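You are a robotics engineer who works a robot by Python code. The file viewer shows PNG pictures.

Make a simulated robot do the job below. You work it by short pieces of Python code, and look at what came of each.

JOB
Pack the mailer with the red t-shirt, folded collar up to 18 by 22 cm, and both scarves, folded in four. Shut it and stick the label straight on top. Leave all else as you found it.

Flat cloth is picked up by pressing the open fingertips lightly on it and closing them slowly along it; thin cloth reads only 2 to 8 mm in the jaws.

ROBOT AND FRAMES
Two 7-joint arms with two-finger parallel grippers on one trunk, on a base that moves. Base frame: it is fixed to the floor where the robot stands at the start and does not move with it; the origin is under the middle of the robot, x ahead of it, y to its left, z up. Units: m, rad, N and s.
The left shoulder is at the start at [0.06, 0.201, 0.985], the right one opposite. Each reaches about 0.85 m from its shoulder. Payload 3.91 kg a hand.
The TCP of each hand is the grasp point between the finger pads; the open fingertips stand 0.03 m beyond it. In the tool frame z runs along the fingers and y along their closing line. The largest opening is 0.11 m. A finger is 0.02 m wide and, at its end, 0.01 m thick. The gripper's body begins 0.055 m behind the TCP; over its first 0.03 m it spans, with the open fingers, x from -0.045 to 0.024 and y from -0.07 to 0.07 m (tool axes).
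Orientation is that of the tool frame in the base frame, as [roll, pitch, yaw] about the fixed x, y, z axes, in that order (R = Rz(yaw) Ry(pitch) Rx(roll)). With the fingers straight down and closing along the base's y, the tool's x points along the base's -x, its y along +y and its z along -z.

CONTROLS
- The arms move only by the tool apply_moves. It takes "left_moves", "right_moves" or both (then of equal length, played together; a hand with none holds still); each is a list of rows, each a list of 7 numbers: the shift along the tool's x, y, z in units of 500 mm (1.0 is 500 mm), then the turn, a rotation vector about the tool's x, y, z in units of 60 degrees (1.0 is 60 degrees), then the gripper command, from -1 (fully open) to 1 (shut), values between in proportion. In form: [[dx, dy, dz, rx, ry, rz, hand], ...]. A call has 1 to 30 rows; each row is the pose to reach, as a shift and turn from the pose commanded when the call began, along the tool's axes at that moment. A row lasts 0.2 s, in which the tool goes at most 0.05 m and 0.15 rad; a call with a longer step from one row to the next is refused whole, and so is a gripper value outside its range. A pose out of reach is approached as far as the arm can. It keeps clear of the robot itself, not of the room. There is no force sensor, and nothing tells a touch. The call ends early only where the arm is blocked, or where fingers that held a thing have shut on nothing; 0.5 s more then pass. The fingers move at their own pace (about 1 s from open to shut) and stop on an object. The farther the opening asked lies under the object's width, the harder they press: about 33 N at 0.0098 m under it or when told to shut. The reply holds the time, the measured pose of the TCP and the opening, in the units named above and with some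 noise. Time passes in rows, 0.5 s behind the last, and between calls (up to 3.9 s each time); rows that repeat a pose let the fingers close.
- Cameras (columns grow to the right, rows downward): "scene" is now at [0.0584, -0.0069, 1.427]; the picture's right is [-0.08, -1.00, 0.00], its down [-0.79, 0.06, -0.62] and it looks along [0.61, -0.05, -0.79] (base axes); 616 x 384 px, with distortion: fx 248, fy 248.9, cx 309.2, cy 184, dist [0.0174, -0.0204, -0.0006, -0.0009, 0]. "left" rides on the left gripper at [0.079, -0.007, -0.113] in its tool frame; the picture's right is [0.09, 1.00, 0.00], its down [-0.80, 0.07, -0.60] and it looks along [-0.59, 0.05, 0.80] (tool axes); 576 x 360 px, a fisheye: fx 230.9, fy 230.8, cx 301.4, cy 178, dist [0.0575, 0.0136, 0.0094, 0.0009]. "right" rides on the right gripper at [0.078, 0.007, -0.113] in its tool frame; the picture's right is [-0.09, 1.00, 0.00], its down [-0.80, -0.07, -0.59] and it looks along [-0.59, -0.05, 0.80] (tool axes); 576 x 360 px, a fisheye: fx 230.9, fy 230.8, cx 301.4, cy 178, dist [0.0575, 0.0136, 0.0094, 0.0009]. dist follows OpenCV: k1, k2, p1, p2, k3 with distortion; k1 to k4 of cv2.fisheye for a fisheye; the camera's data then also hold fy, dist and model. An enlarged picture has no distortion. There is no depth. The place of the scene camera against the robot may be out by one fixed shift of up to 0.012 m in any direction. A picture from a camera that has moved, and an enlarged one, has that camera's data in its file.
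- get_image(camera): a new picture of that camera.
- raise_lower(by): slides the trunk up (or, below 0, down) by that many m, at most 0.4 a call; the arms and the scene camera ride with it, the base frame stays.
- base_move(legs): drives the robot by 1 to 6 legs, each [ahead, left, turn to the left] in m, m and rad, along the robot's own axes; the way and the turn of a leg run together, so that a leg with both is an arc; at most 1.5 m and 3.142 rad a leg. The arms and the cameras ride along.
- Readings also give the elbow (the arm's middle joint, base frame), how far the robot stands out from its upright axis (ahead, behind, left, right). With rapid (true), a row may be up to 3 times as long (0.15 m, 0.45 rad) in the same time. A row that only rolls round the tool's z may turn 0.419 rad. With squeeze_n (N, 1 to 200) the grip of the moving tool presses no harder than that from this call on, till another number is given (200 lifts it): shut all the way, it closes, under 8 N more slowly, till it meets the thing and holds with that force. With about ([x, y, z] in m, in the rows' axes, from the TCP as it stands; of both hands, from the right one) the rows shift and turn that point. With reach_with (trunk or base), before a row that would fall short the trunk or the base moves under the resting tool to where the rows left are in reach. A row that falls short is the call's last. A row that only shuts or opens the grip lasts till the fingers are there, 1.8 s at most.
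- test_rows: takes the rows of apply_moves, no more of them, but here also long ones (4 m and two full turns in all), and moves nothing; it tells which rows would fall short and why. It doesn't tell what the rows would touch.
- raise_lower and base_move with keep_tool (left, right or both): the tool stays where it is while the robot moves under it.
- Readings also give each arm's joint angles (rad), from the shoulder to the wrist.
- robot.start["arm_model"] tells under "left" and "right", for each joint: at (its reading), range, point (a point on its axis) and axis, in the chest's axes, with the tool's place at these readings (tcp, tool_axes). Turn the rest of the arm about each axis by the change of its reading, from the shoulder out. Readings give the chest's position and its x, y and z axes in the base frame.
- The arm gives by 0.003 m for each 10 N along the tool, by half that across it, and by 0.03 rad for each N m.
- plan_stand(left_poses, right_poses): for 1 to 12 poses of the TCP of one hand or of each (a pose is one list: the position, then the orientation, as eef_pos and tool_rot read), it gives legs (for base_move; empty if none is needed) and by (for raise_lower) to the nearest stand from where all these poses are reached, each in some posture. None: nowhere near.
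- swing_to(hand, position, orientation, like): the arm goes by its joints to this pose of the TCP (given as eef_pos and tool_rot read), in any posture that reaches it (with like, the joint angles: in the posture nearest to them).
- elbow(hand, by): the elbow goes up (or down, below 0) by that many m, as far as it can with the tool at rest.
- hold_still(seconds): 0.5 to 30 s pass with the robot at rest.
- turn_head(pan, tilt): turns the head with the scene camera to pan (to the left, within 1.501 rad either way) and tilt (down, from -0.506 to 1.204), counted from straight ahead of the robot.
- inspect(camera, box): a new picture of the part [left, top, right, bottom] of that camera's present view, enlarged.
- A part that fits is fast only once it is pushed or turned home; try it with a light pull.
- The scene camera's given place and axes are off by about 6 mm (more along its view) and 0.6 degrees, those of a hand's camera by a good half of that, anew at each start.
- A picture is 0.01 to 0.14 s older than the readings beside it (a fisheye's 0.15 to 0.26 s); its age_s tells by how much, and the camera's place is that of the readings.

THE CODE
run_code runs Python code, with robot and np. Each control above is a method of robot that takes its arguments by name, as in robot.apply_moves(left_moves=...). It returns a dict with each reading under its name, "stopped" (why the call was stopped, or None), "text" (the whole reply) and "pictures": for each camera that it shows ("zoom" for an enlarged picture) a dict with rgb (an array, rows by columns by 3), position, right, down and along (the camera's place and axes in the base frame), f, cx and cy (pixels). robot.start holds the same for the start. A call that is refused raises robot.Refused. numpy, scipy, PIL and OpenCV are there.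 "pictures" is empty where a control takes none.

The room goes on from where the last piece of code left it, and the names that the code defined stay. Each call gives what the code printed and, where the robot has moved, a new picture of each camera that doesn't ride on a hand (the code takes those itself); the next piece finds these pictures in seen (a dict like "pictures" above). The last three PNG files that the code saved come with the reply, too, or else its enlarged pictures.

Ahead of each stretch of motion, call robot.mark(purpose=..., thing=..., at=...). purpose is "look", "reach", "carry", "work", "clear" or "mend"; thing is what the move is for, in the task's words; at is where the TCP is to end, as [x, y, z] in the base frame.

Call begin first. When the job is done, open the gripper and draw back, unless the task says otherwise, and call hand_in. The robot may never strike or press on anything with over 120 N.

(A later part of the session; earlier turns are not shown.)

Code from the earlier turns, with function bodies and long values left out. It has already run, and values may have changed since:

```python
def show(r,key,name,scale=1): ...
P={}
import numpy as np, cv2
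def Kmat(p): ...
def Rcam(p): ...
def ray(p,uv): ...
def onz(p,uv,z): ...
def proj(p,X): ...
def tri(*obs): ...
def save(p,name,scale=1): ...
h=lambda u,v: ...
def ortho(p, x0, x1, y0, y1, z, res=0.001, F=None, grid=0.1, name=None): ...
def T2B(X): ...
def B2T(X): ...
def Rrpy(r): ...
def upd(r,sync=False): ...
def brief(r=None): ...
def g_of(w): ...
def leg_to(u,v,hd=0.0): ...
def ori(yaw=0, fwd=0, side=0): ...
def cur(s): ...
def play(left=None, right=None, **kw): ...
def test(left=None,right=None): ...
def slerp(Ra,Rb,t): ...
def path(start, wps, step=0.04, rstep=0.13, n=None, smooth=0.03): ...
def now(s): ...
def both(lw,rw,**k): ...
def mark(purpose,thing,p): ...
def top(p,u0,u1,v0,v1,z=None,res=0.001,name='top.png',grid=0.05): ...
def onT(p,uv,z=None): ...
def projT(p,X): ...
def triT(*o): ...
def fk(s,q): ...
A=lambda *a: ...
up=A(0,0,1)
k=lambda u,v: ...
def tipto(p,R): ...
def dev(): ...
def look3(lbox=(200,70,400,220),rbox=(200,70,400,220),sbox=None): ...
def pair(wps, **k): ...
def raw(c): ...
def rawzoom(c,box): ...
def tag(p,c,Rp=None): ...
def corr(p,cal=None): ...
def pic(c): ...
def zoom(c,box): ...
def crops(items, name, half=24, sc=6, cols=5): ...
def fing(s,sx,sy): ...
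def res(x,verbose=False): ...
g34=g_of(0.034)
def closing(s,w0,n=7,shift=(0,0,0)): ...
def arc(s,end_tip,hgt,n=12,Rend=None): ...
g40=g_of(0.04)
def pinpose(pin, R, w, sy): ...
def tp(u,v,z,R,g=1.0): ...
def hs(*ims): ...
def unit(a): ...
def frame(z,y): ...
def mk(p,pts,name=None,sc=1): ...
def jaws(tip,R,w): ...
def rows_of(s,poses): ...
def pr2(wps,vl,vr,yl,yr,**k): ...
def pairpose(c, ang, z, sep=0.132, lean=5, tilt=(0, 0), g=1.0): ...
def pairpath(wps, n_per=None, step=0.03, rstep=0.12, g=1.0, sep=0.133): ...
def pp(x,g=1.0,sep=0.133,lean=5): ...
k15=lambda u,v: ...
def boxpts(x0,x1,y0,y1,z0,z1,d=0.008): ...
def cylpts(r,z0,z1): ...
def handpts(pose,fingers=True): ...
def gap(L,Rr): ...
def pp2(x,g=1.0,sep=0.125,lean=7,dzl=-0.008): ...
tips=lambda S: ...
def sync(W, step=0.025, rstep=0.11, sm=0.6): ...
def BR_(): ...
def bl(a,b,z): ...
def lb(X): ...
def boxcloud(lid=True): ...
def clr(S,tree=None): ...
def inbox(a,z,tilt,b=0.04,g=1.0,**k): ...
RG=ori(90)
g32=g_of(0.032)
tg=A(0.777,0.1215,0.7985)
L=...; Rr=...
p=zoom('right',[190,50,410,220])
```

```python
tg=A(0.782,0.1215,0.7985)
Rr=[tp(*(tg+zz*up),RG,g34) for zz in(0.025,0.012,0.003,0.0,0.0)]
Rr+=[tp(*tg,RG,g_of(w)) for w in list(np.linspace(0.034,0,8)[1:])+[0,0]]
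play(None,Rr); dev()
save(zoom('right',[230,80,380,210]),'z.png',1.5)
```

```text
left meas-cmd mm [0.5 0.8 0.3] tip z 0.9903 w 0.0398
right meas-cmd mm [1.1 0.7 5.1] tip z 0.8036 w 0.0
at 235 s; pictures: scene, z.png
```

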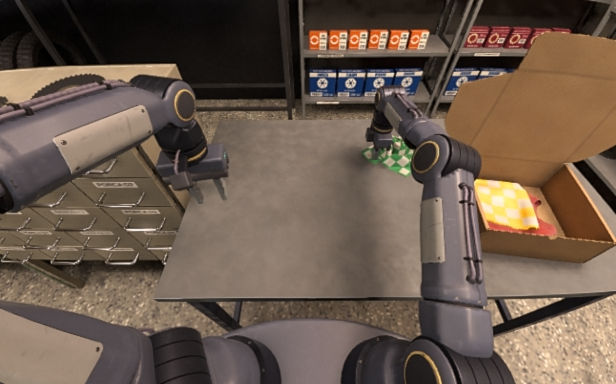

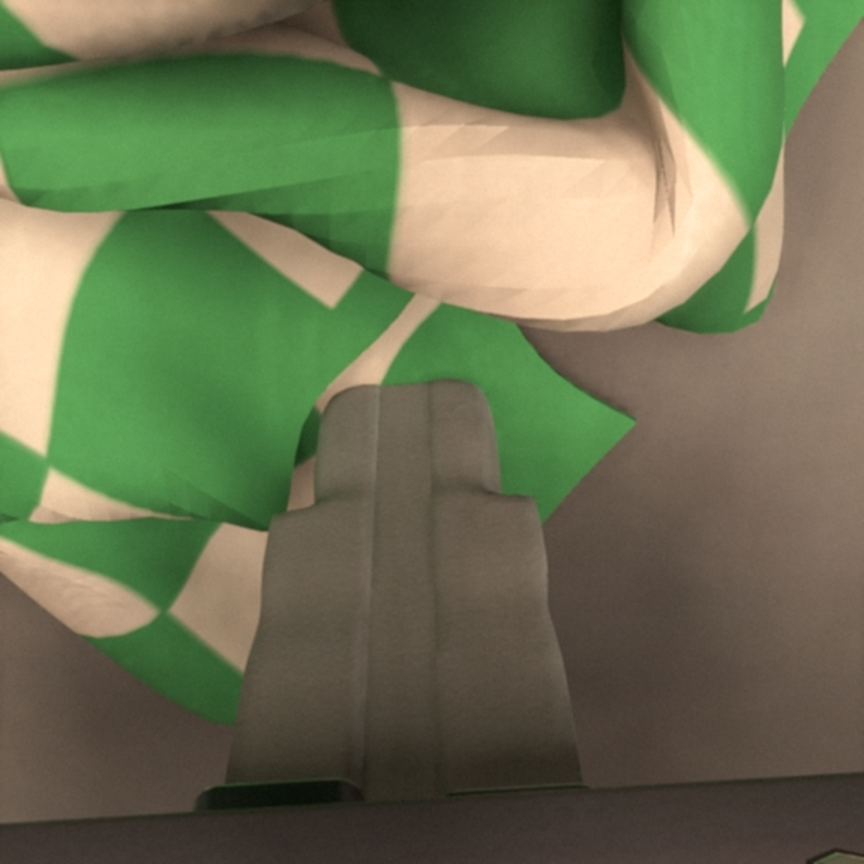

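```python
RG2=ori(90,3,0)
Rr=[tp(0.782,0.1215,0.808,RG,1.0),tp(0.778,0.1215,0.816,RG2,g_of(0.012)),tp(0.773,0.1215,0.82,RG2,g32),tp(0.772,0.1215,0.82,RG2,g32)]
mark('mend','green scarf',[0.772,0.1215,0.83]); play(None,Rr); dev()
p=zoom('right',[230,80,380,210]); save(p,'z.png',1.5); P['r']=p
top(p,0.72,0.83,0.08,0.17,z=0.802,res=0.00015,grid=0.01);
P['a']=zoom('scene',[355,130,420,180]); save(P['a'],'z2.png',2)
```

```text
left meas-cmd mm [0.7 0.5 0.5] tip z 0.9905 w 0.0398
right meas-cmd mm [-0.2  0.6 -0.1] tip z 0.8199 w 0.0319
at 236 s; pictures: scene, z.png, top.png, z2.png
```

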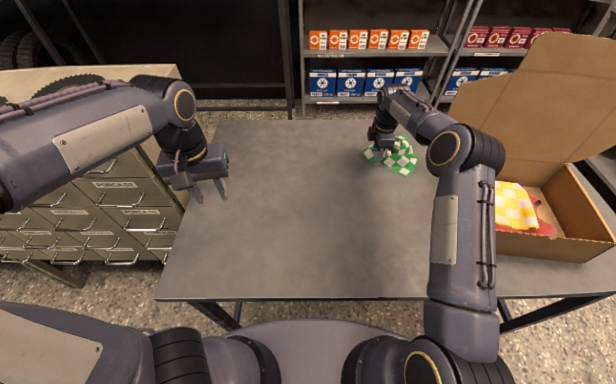

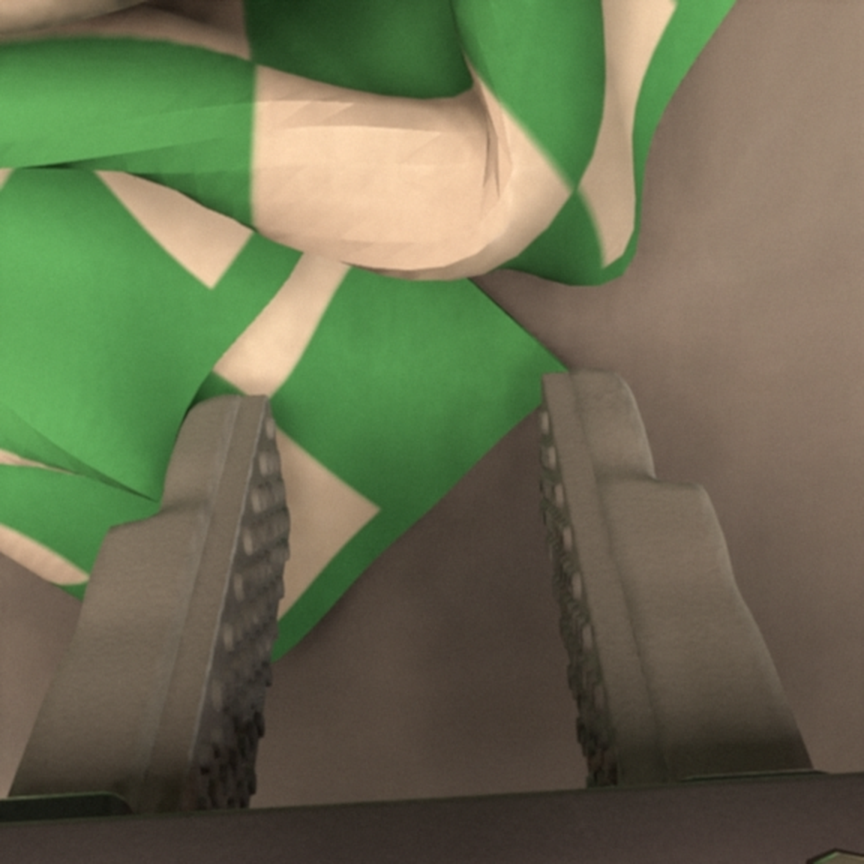

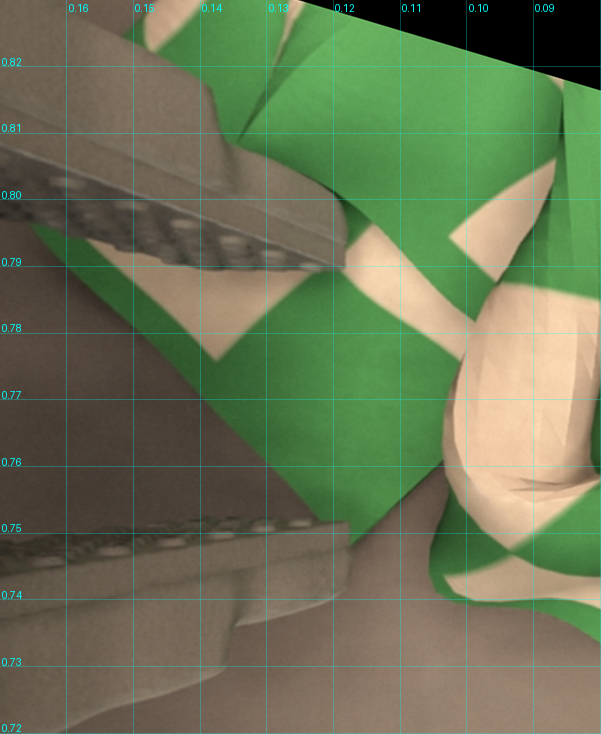

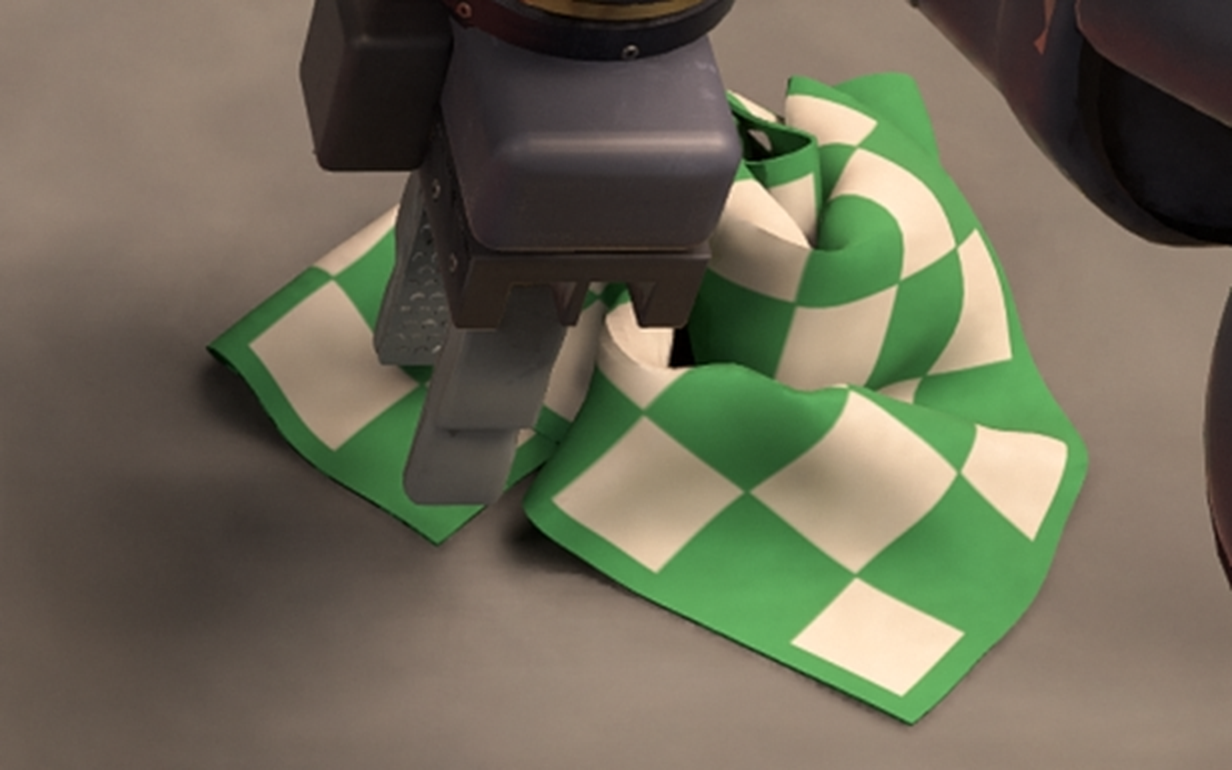

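```python
RG2=ori(90,4.5,0); tg=A(0.772,0.119,0.799); g30=g_of(0.030)
Rr=[tp(*(tg+zz*up),RG2,g30) for zz in(0.010,0.003,0.0,0.0)]
Rr+=[tp(*tg,RG2,g_of(w)) for w in(0.025,0.020,0.015)]
play(None,Rr); dev()
save(zoom('right',[230,80,380,210]),'z.png',1.5)
```

```text
left meas-cmd mm [0.5 0.7 0.3] tip z 0.9903 w 0.0398
right meas-cmd mm [1.4 0.7 3.8] tip z 0.8028 w 0.0134
at 238 s; pictures: scene, z.png
```

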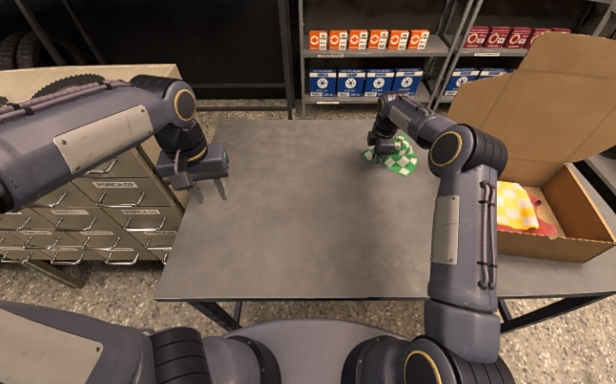

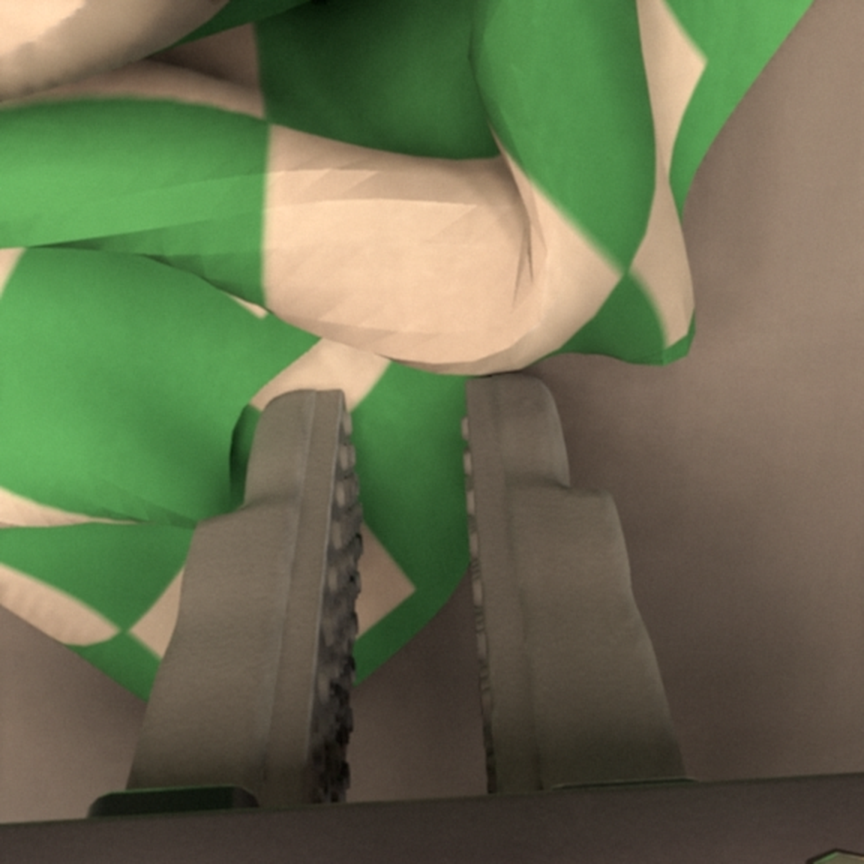

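```python
Rr=[tp(*tg,RG2,g_of(w)) for w in(0.008,0.0,0,0)]
play(None,Rr); dev()
save(zoom('right',[230,80,380,210]),'z.png',1.5)
```

```text
left meas-cmd mm [0.5 0.7 0.4] tip z 0.9904 w 0.0398
right meas-cmd mm [0.7 0.8 3.9] tip z 0.8029 w 0.0
at 245 s; pictures: scene, z.png
```

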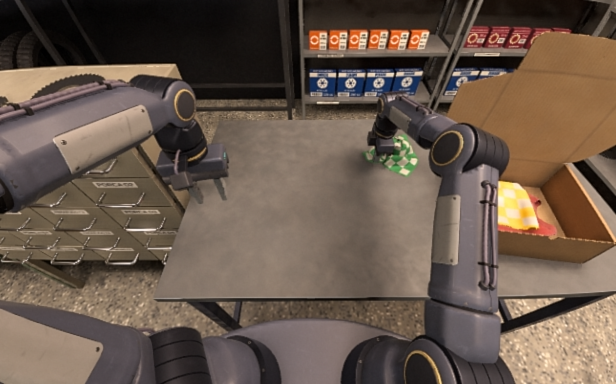

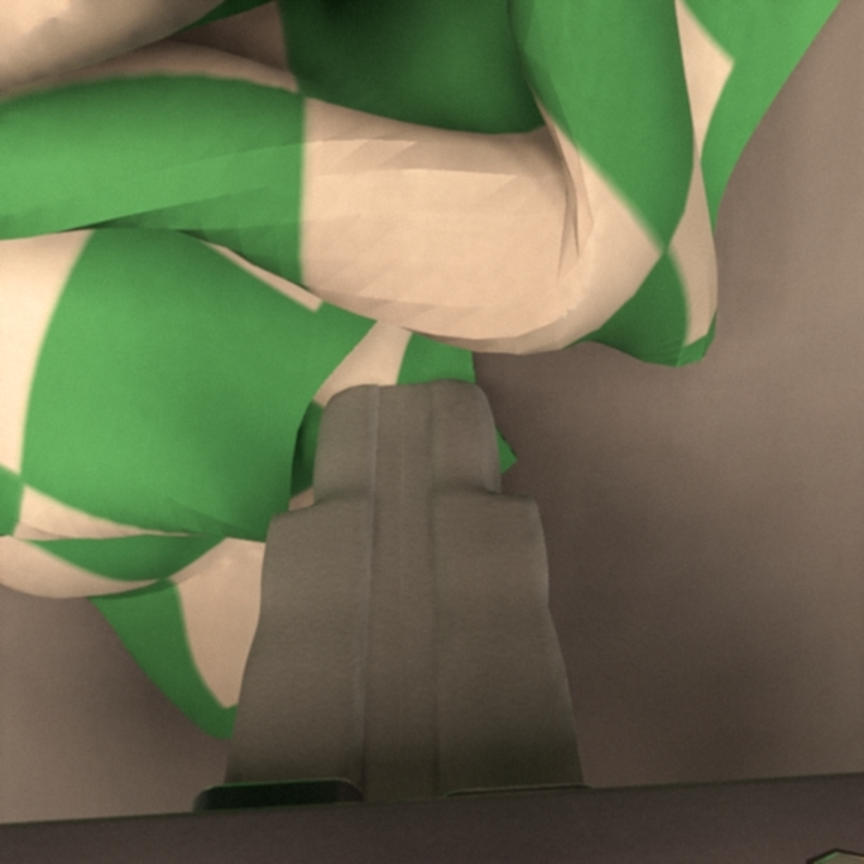

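```python
RG=ori(90,0,0)
Rr=[tp(0.772-0.045*t_,0.119+0.02*t_,0.7995,ori(90,4.5*(1-t_),0),1.0) for t_ in np.linspace(0,1,6)[1:]]
Rr+=[tp(0.727,0.139,0.808,RG,1.0),tp(0.730,0.139,0.82,RG,g_of(0.02)),tp(0.734,0.139,0.826,RG,g40),tp(0.734,0.139,0.826,RG,g40)]
mark('mend','green scarf',Rr[-1][0]); play(None,Rr); dev()
p=zoom('right',[210,70,400,220]); save(p,'z.png',1.5); P['r']=p
top(p,0.68,0.81,0.09,0.19,z=0.802,res=0.00017,grid=0.01);
P['a']=zoom('scene',[350,130,420,185]); save(P['a'],'z2.png',2)
```

```text
left meas-cmd mm [0.7 0.5 0.4] tip z 0.9904 w 0.0398
right meas-cmd mm [ 0.6 -0.1  0.2] tip z 0.8262 w 0.04
at 247 s; pictures: scene, z.png, top.png, z2.png
```

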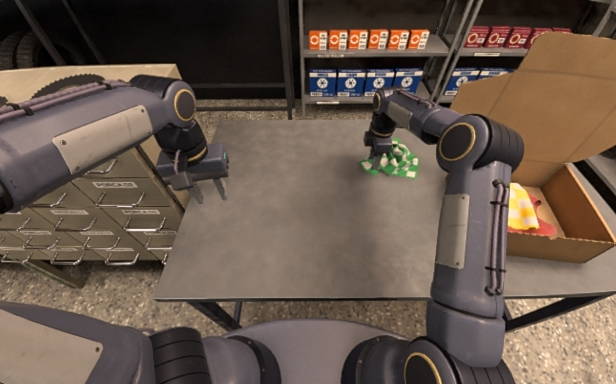

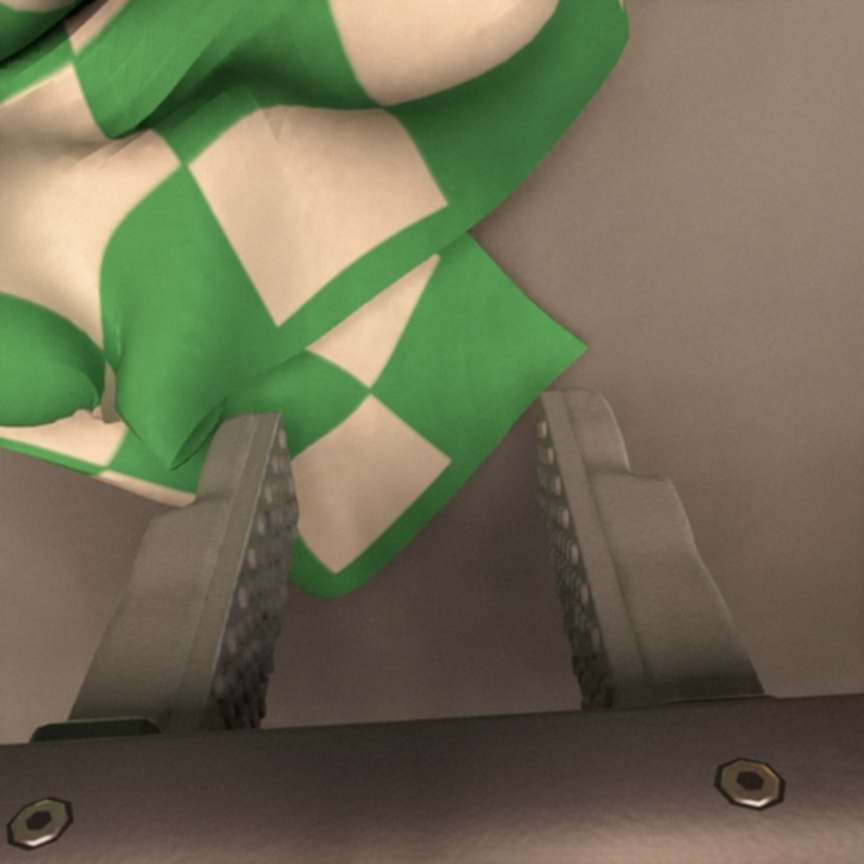

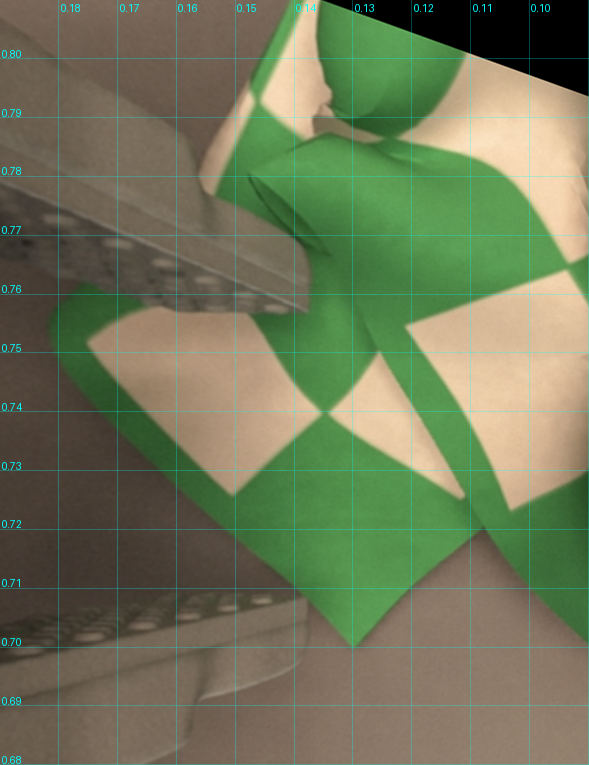

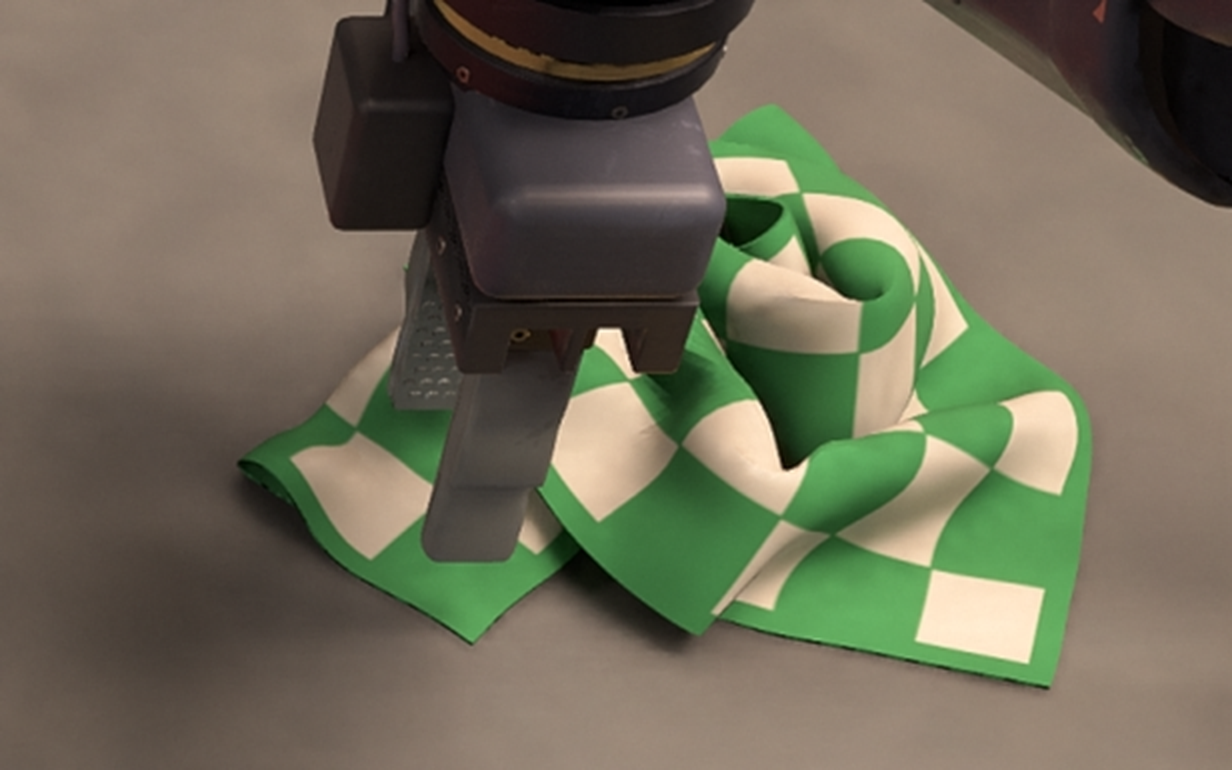

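```python
import inspect as _i
brief()
ps=pic('scene'); pr=pic('right'); pl=pic('left')
save(ps,'s.png',2); save(pr,'r.png',2); save(pl,'l.png',2)
```

```text
t 247.1 stopped None
left T [0.4707 0.5605 1.0204] w 0.0398 z [ 0.   -0.01 -1.  ] y [-0.17  0.98 -0.01] elb [0.18 0.64 1.31] q [-0.99  0.11 -0.82  1.84 -0.27  1.29  0.42]
right T [0.7346 0.1389 0.8562] w 0.04 z [ 0. -0. -1.] y [-1. -0. -0.] elb [0.44 0.09 1.16] q [ 0.    1.    0.08  0.92 -0.44  1.27 -1.39]
base T [0.0961 0.3517] head -0.003 chest z 0.9845
at 247 s; pictures: s.png, r.png, l.png
```

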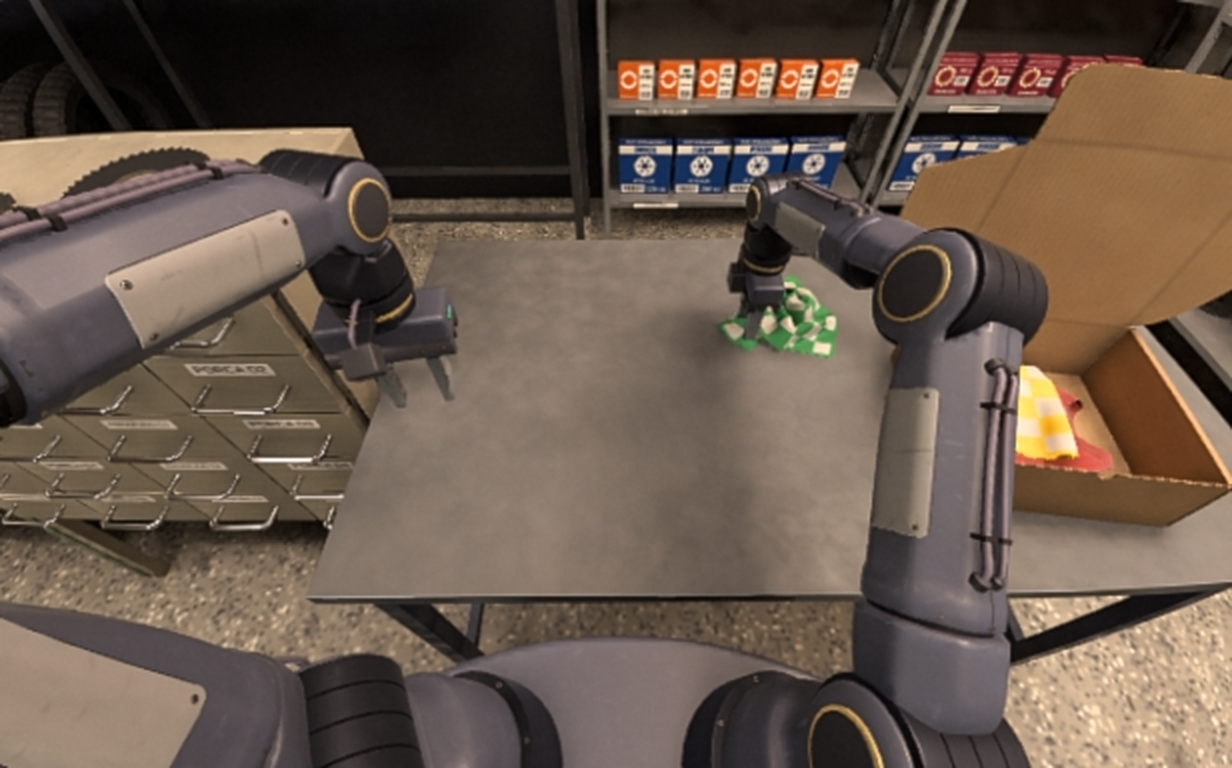

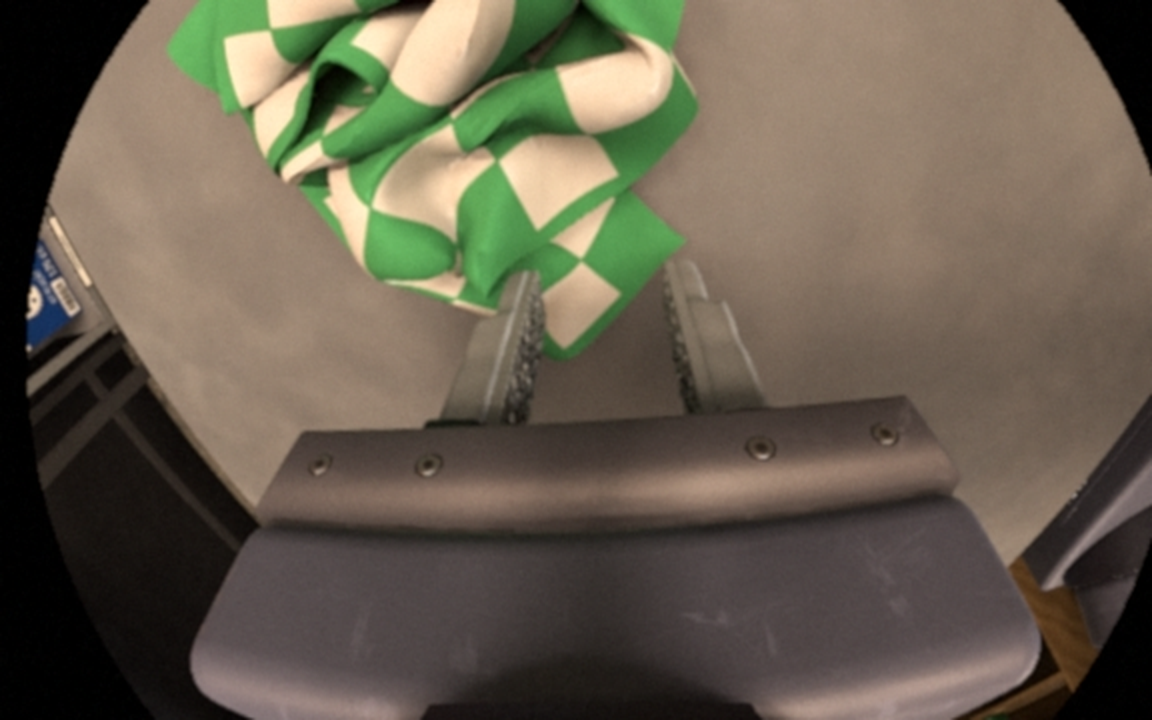

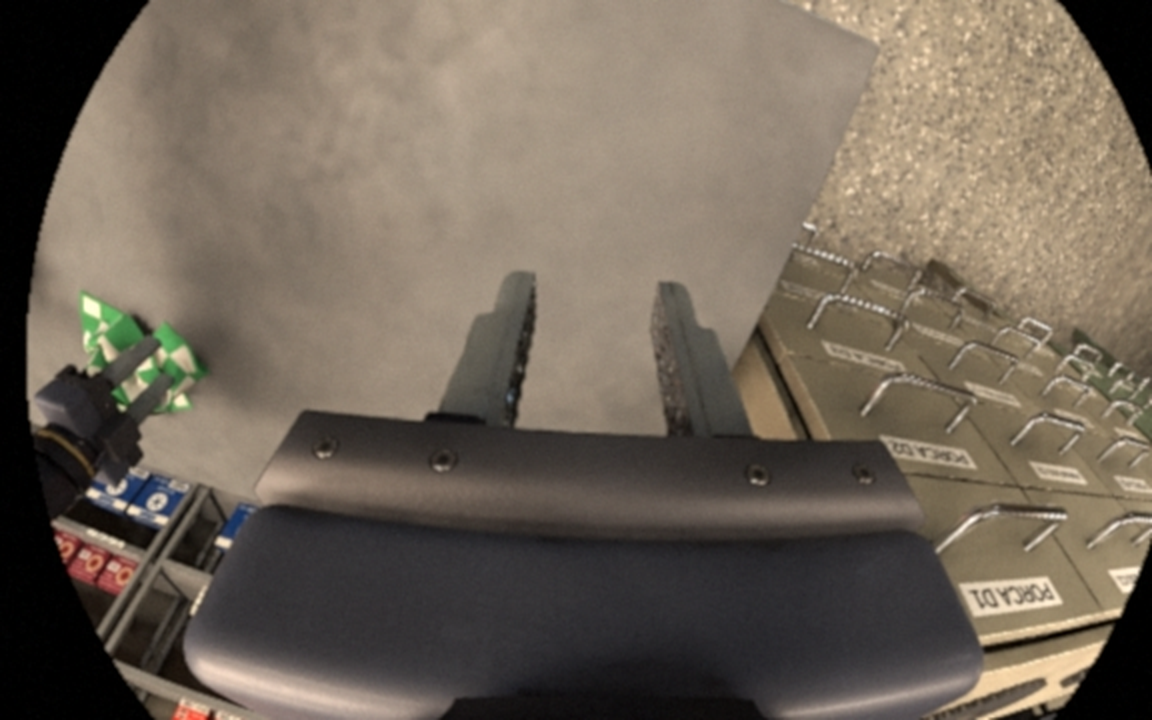

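```python
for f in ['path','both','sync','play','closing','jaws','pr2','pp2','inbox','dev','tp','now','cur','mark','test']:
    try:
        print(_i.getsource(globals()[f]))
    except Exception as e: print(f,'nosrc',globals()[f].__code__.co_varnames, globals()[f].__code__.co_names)
z1=zoom('right',[150,20,400,200])
top(z1,0.67,0.82,0.05,0.2,z=0.802,res=0.0002,grid=0.01,name='t1.png')
z2=zoom('scene',[340,115,440,190]); save(z2,'z2.png',1)
top(pr,0.64,0.92,-0.04,0.24,z=0.803,res=0.0004,grid=0.02,name='t2.png')
```

```text
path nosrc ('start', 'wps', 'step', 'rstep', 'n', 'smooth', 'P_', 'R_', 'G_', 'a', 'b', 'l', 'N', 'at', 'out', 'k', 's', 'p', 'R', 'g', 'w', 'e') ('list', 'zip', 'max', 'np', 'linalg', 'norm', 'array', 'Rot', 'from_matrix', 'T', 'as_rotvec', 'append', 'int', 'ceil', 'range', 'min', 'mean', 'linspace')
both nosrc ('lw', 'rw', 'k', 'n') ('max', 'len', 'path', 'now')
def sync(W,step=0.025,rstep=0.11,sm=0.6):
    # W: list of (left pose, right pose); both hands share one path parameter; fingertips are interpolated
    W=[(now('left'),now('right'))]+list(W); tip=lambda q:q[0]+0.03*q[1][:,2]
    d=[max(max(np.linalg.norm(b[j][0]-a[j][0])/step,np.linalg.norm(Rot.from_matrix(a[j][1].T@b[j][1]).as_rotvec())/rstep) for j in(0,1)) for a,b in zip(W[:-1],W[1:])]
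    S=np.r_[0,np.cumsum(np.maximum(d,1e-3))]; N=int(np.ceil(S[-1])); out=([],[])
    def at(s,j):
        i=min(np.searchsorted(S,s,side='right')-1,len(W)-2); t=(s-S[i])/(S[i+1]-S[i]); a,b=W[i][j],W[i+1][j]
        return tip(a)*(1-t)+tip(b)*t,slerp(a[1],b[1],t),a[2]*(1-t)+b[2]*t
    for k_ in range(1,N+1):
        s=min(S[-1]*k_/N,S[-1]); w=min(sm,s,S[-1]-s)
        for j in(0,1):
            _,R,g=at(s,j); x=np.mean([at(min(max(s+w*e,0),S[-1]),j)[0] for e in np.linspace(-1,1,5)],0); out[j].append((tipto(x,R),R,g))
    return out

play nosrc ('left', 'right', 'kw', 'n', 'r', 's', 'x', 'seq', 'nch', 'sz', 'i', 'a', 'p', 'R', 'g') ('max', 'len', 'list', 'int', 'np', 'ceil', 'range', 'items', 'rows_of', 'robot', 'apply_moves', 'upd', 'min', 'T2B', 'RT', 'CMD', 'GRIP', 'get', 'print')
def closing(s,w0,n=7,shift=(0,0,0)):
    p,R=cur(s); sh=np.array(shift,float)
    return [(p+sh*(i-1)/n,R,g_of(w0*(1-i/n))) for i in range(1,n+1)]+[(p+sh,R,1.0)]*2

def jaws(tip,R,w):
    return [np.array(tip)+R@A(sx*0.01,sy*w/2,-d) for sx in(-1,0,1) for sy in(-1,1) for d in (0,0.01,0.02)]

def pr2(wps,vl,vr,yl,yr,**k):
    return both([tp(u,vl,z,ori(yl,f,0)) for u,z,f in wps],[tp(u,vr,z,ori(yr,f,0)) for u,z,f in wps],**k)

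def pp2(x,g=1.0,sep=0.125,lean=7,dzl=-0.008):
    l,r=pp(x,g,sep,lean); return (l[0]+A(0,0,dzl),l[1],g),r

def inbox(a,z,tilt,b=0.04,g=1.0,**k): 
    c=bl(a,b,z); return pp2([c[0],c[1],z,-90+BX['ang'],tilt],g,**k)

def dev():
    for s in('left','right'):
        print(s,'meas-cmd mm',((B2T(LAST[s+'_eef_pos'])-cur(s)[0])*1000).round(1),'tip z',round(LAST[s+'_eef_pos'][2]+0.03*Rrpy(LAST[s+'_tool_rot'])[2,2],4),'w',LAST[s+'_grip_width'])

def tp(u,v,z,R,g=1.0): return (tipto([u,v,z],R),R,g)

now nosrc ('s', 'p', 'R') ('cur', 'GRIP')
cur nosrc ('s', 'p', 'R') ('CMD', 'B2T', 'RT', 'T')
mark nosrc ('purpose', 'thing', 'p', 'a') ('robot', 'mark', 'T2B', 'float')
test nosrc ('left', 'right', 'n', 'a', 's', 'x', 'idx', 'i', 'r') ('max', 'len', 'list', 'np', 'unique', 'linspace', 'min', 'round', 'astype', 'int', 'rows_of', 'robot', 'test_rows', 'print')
at 247 s; pictures: t1.png, z2.png, t2.png
```

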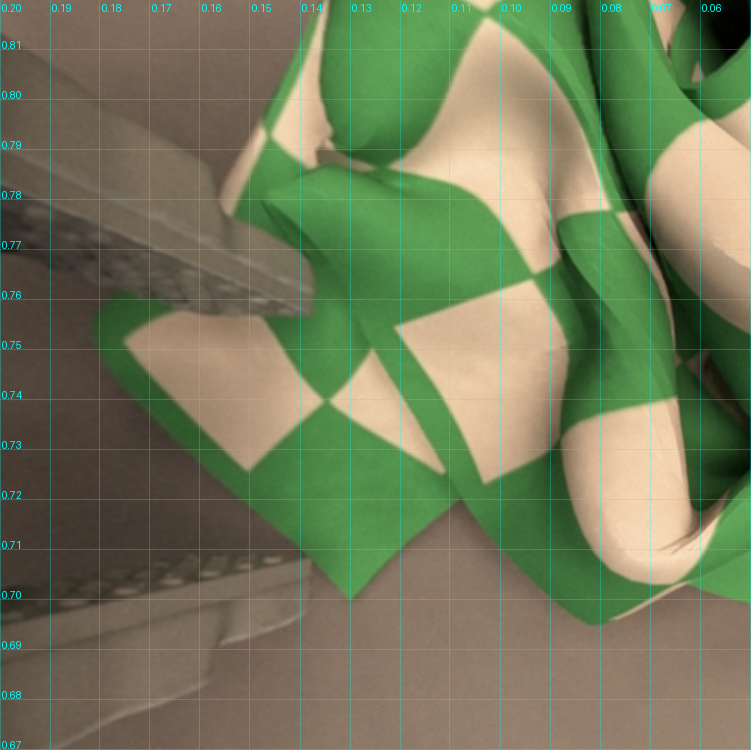

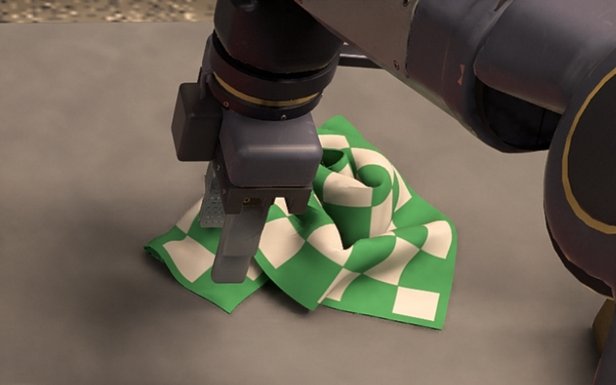

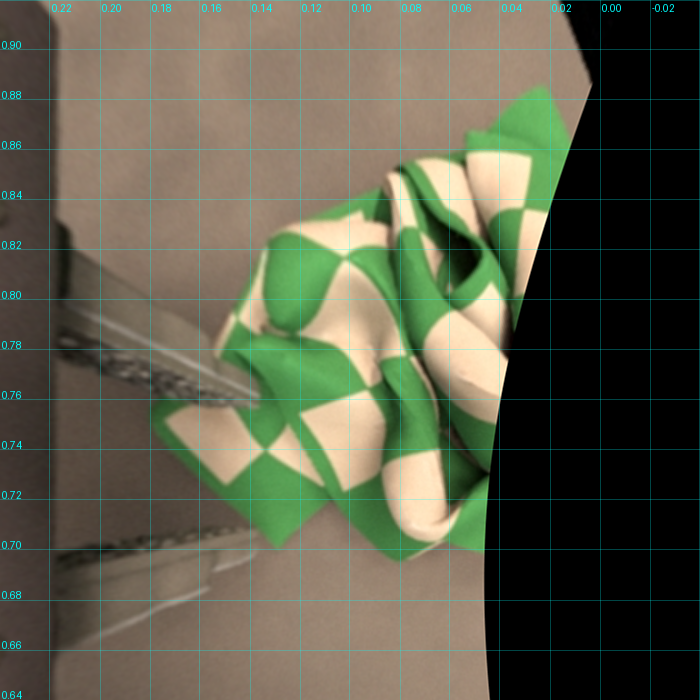

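```python
z3=zoom('left',[20,130,130,220]); save(z3,'z3.png',2)
z4=zoom('scene',[355,150,405,182]); save(z4,'z4.png',2)
z5=zoom('right',[230,90,370,200]); save(z5,'z5.png',2)
```

```text
at 247 s; pictures: z3.png, z4.png, z5.png
```

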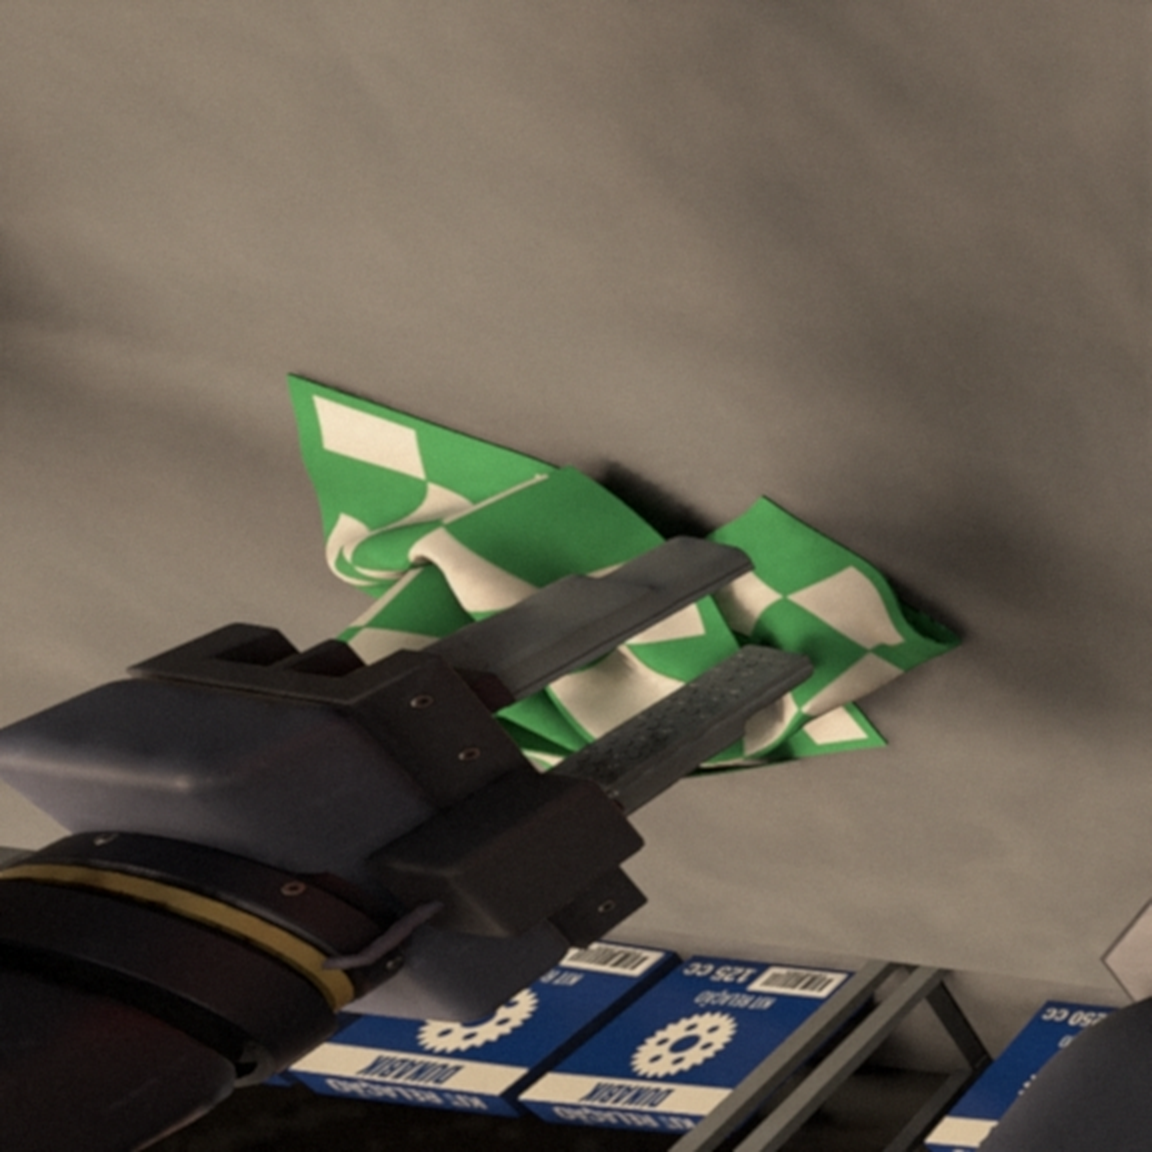

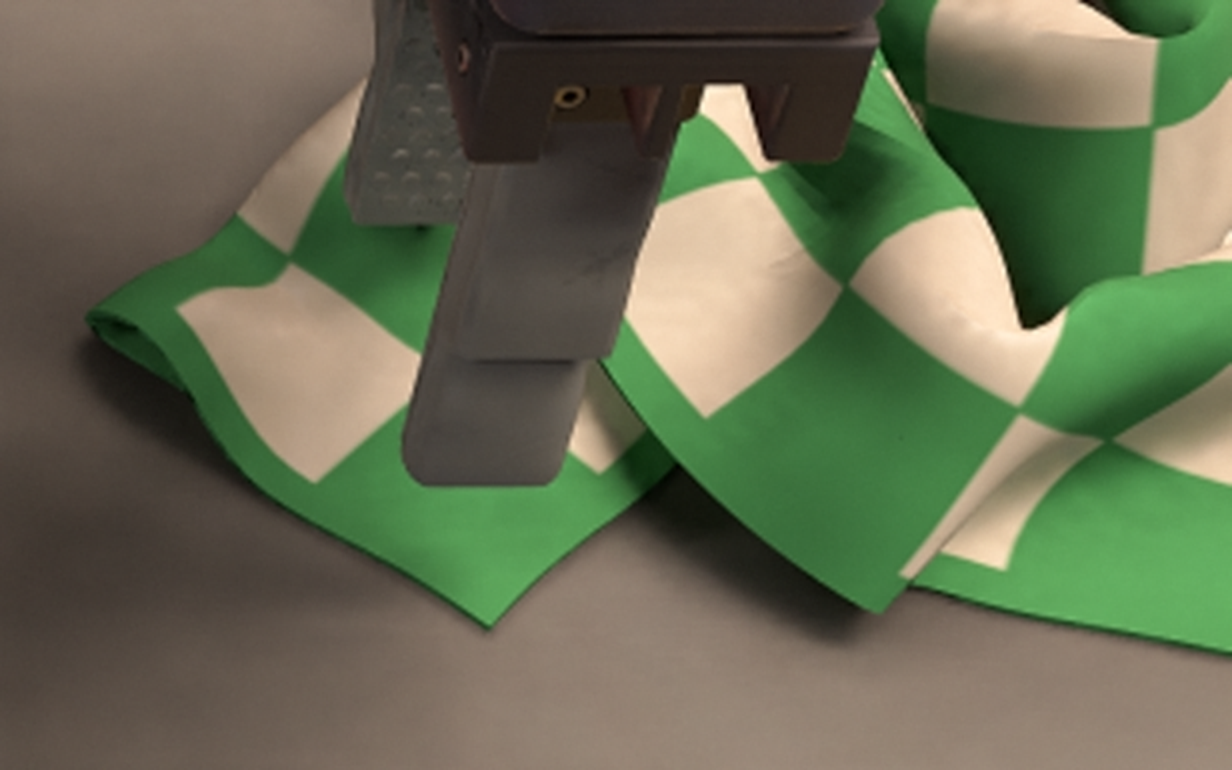

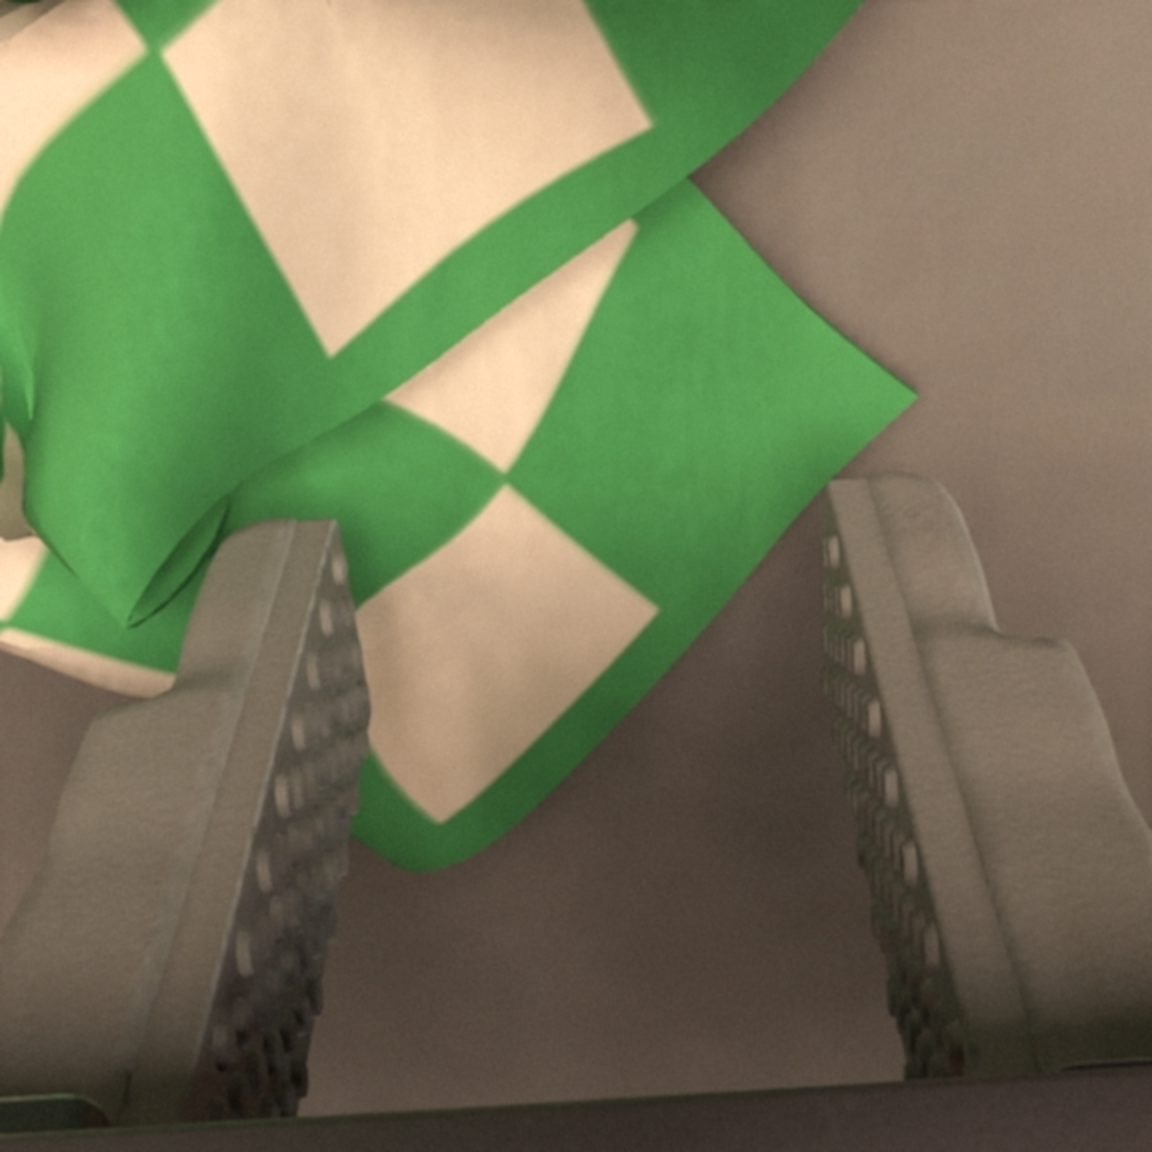

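```python
def tr(name,*obs):
    r=triT(*[(p,h(*uv)) for p,uv in obs]); print(name,r)
tr('tip',(z5,(917,396)),(z3,(764,496)),(z4,(489,628)))
tr('cross',(z5,(506,478)),(z3,(785,597)))
tr('Lw near',(z5,(659,608)),(z3,(854,567)),(z4,(316,482)))
tr('Lw far',(z5,(440,823)),(z3,(900,647)),(z4,(177,308)))
tr('Rw',(z5,(638,227)),(z4,(600,473)))
tr('cross2',(z3,(872,650)),(z4,(289,260)))
tr('fold',(z3,(962,640)),(z4,(87,317)))
print('under edge',onT(z4,h(185,390),0.802),onT(z4,h(130,355),0.802),onT(z3,h(905,605),0.802))
tr('over white corner',(z5,(331,357)),(z3,(703,636)))
tr('over white corner2',(z5,(653,125)),(z4,(706,417)))
print('W',onT(z3,h(290,373),0.8015),'W2',onT(z3,h(886,744),0.8015))
```

```text
tip (array([0.7   , 0.1314, 0.8007]), [0.0009, 0.0005, 0.0011])
cross (array([0.7394, 0.1309, 0.8115]), [0.0007, 0.0007])
Lw near (array([0.7265, 0.1517, 0.8019]), [0.0013, 0.0006, 0.0011])
Lw far (array([0.7511, 0.1692, 0.8136]), [0.002, 0.0024, 0.0018])
Rw (array([0.7257, 0.1122, 0.8037]), [0.0011, 0.0011])
cross2 (array([0.7613, 0.1531, 0.8118]), [0.0, 0.0])
fold (array([0.7551, 0.182 , 0.8054]), [0.001, 0.001])
under edge [0.7449 0.1688 0.802 ] [0.752  0.1758 0.802 ] [0.7431 0.1632 0.802 ]
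over white corner (array([0.7509, 0.1126, 0.8268]), [0.001, 0.001])
over white corner2 (array([0.724 , 0.1004, 0.8169]), [0.0012, 0.0012])
W [ 0.6843 -0.0026  0.8015] W2 [0.8325 0.1247 0.8015]
at 247 s; pictures: none, as the robot has not moved
```

```python
z6=zoom('scene',[380,150,430,182]); save(z6,'z6.png',2)
z7=zoom('left',[30,135,90,185]); save(z7,'z7.png',2)
top(z6,0.66,0.80,-0.03,0.11,z=0.8015,res=0.0002,grid=0.01,name='t1.png')
```

```text
at 247 s; pictures: z6.png, z7.png, t1.png
```

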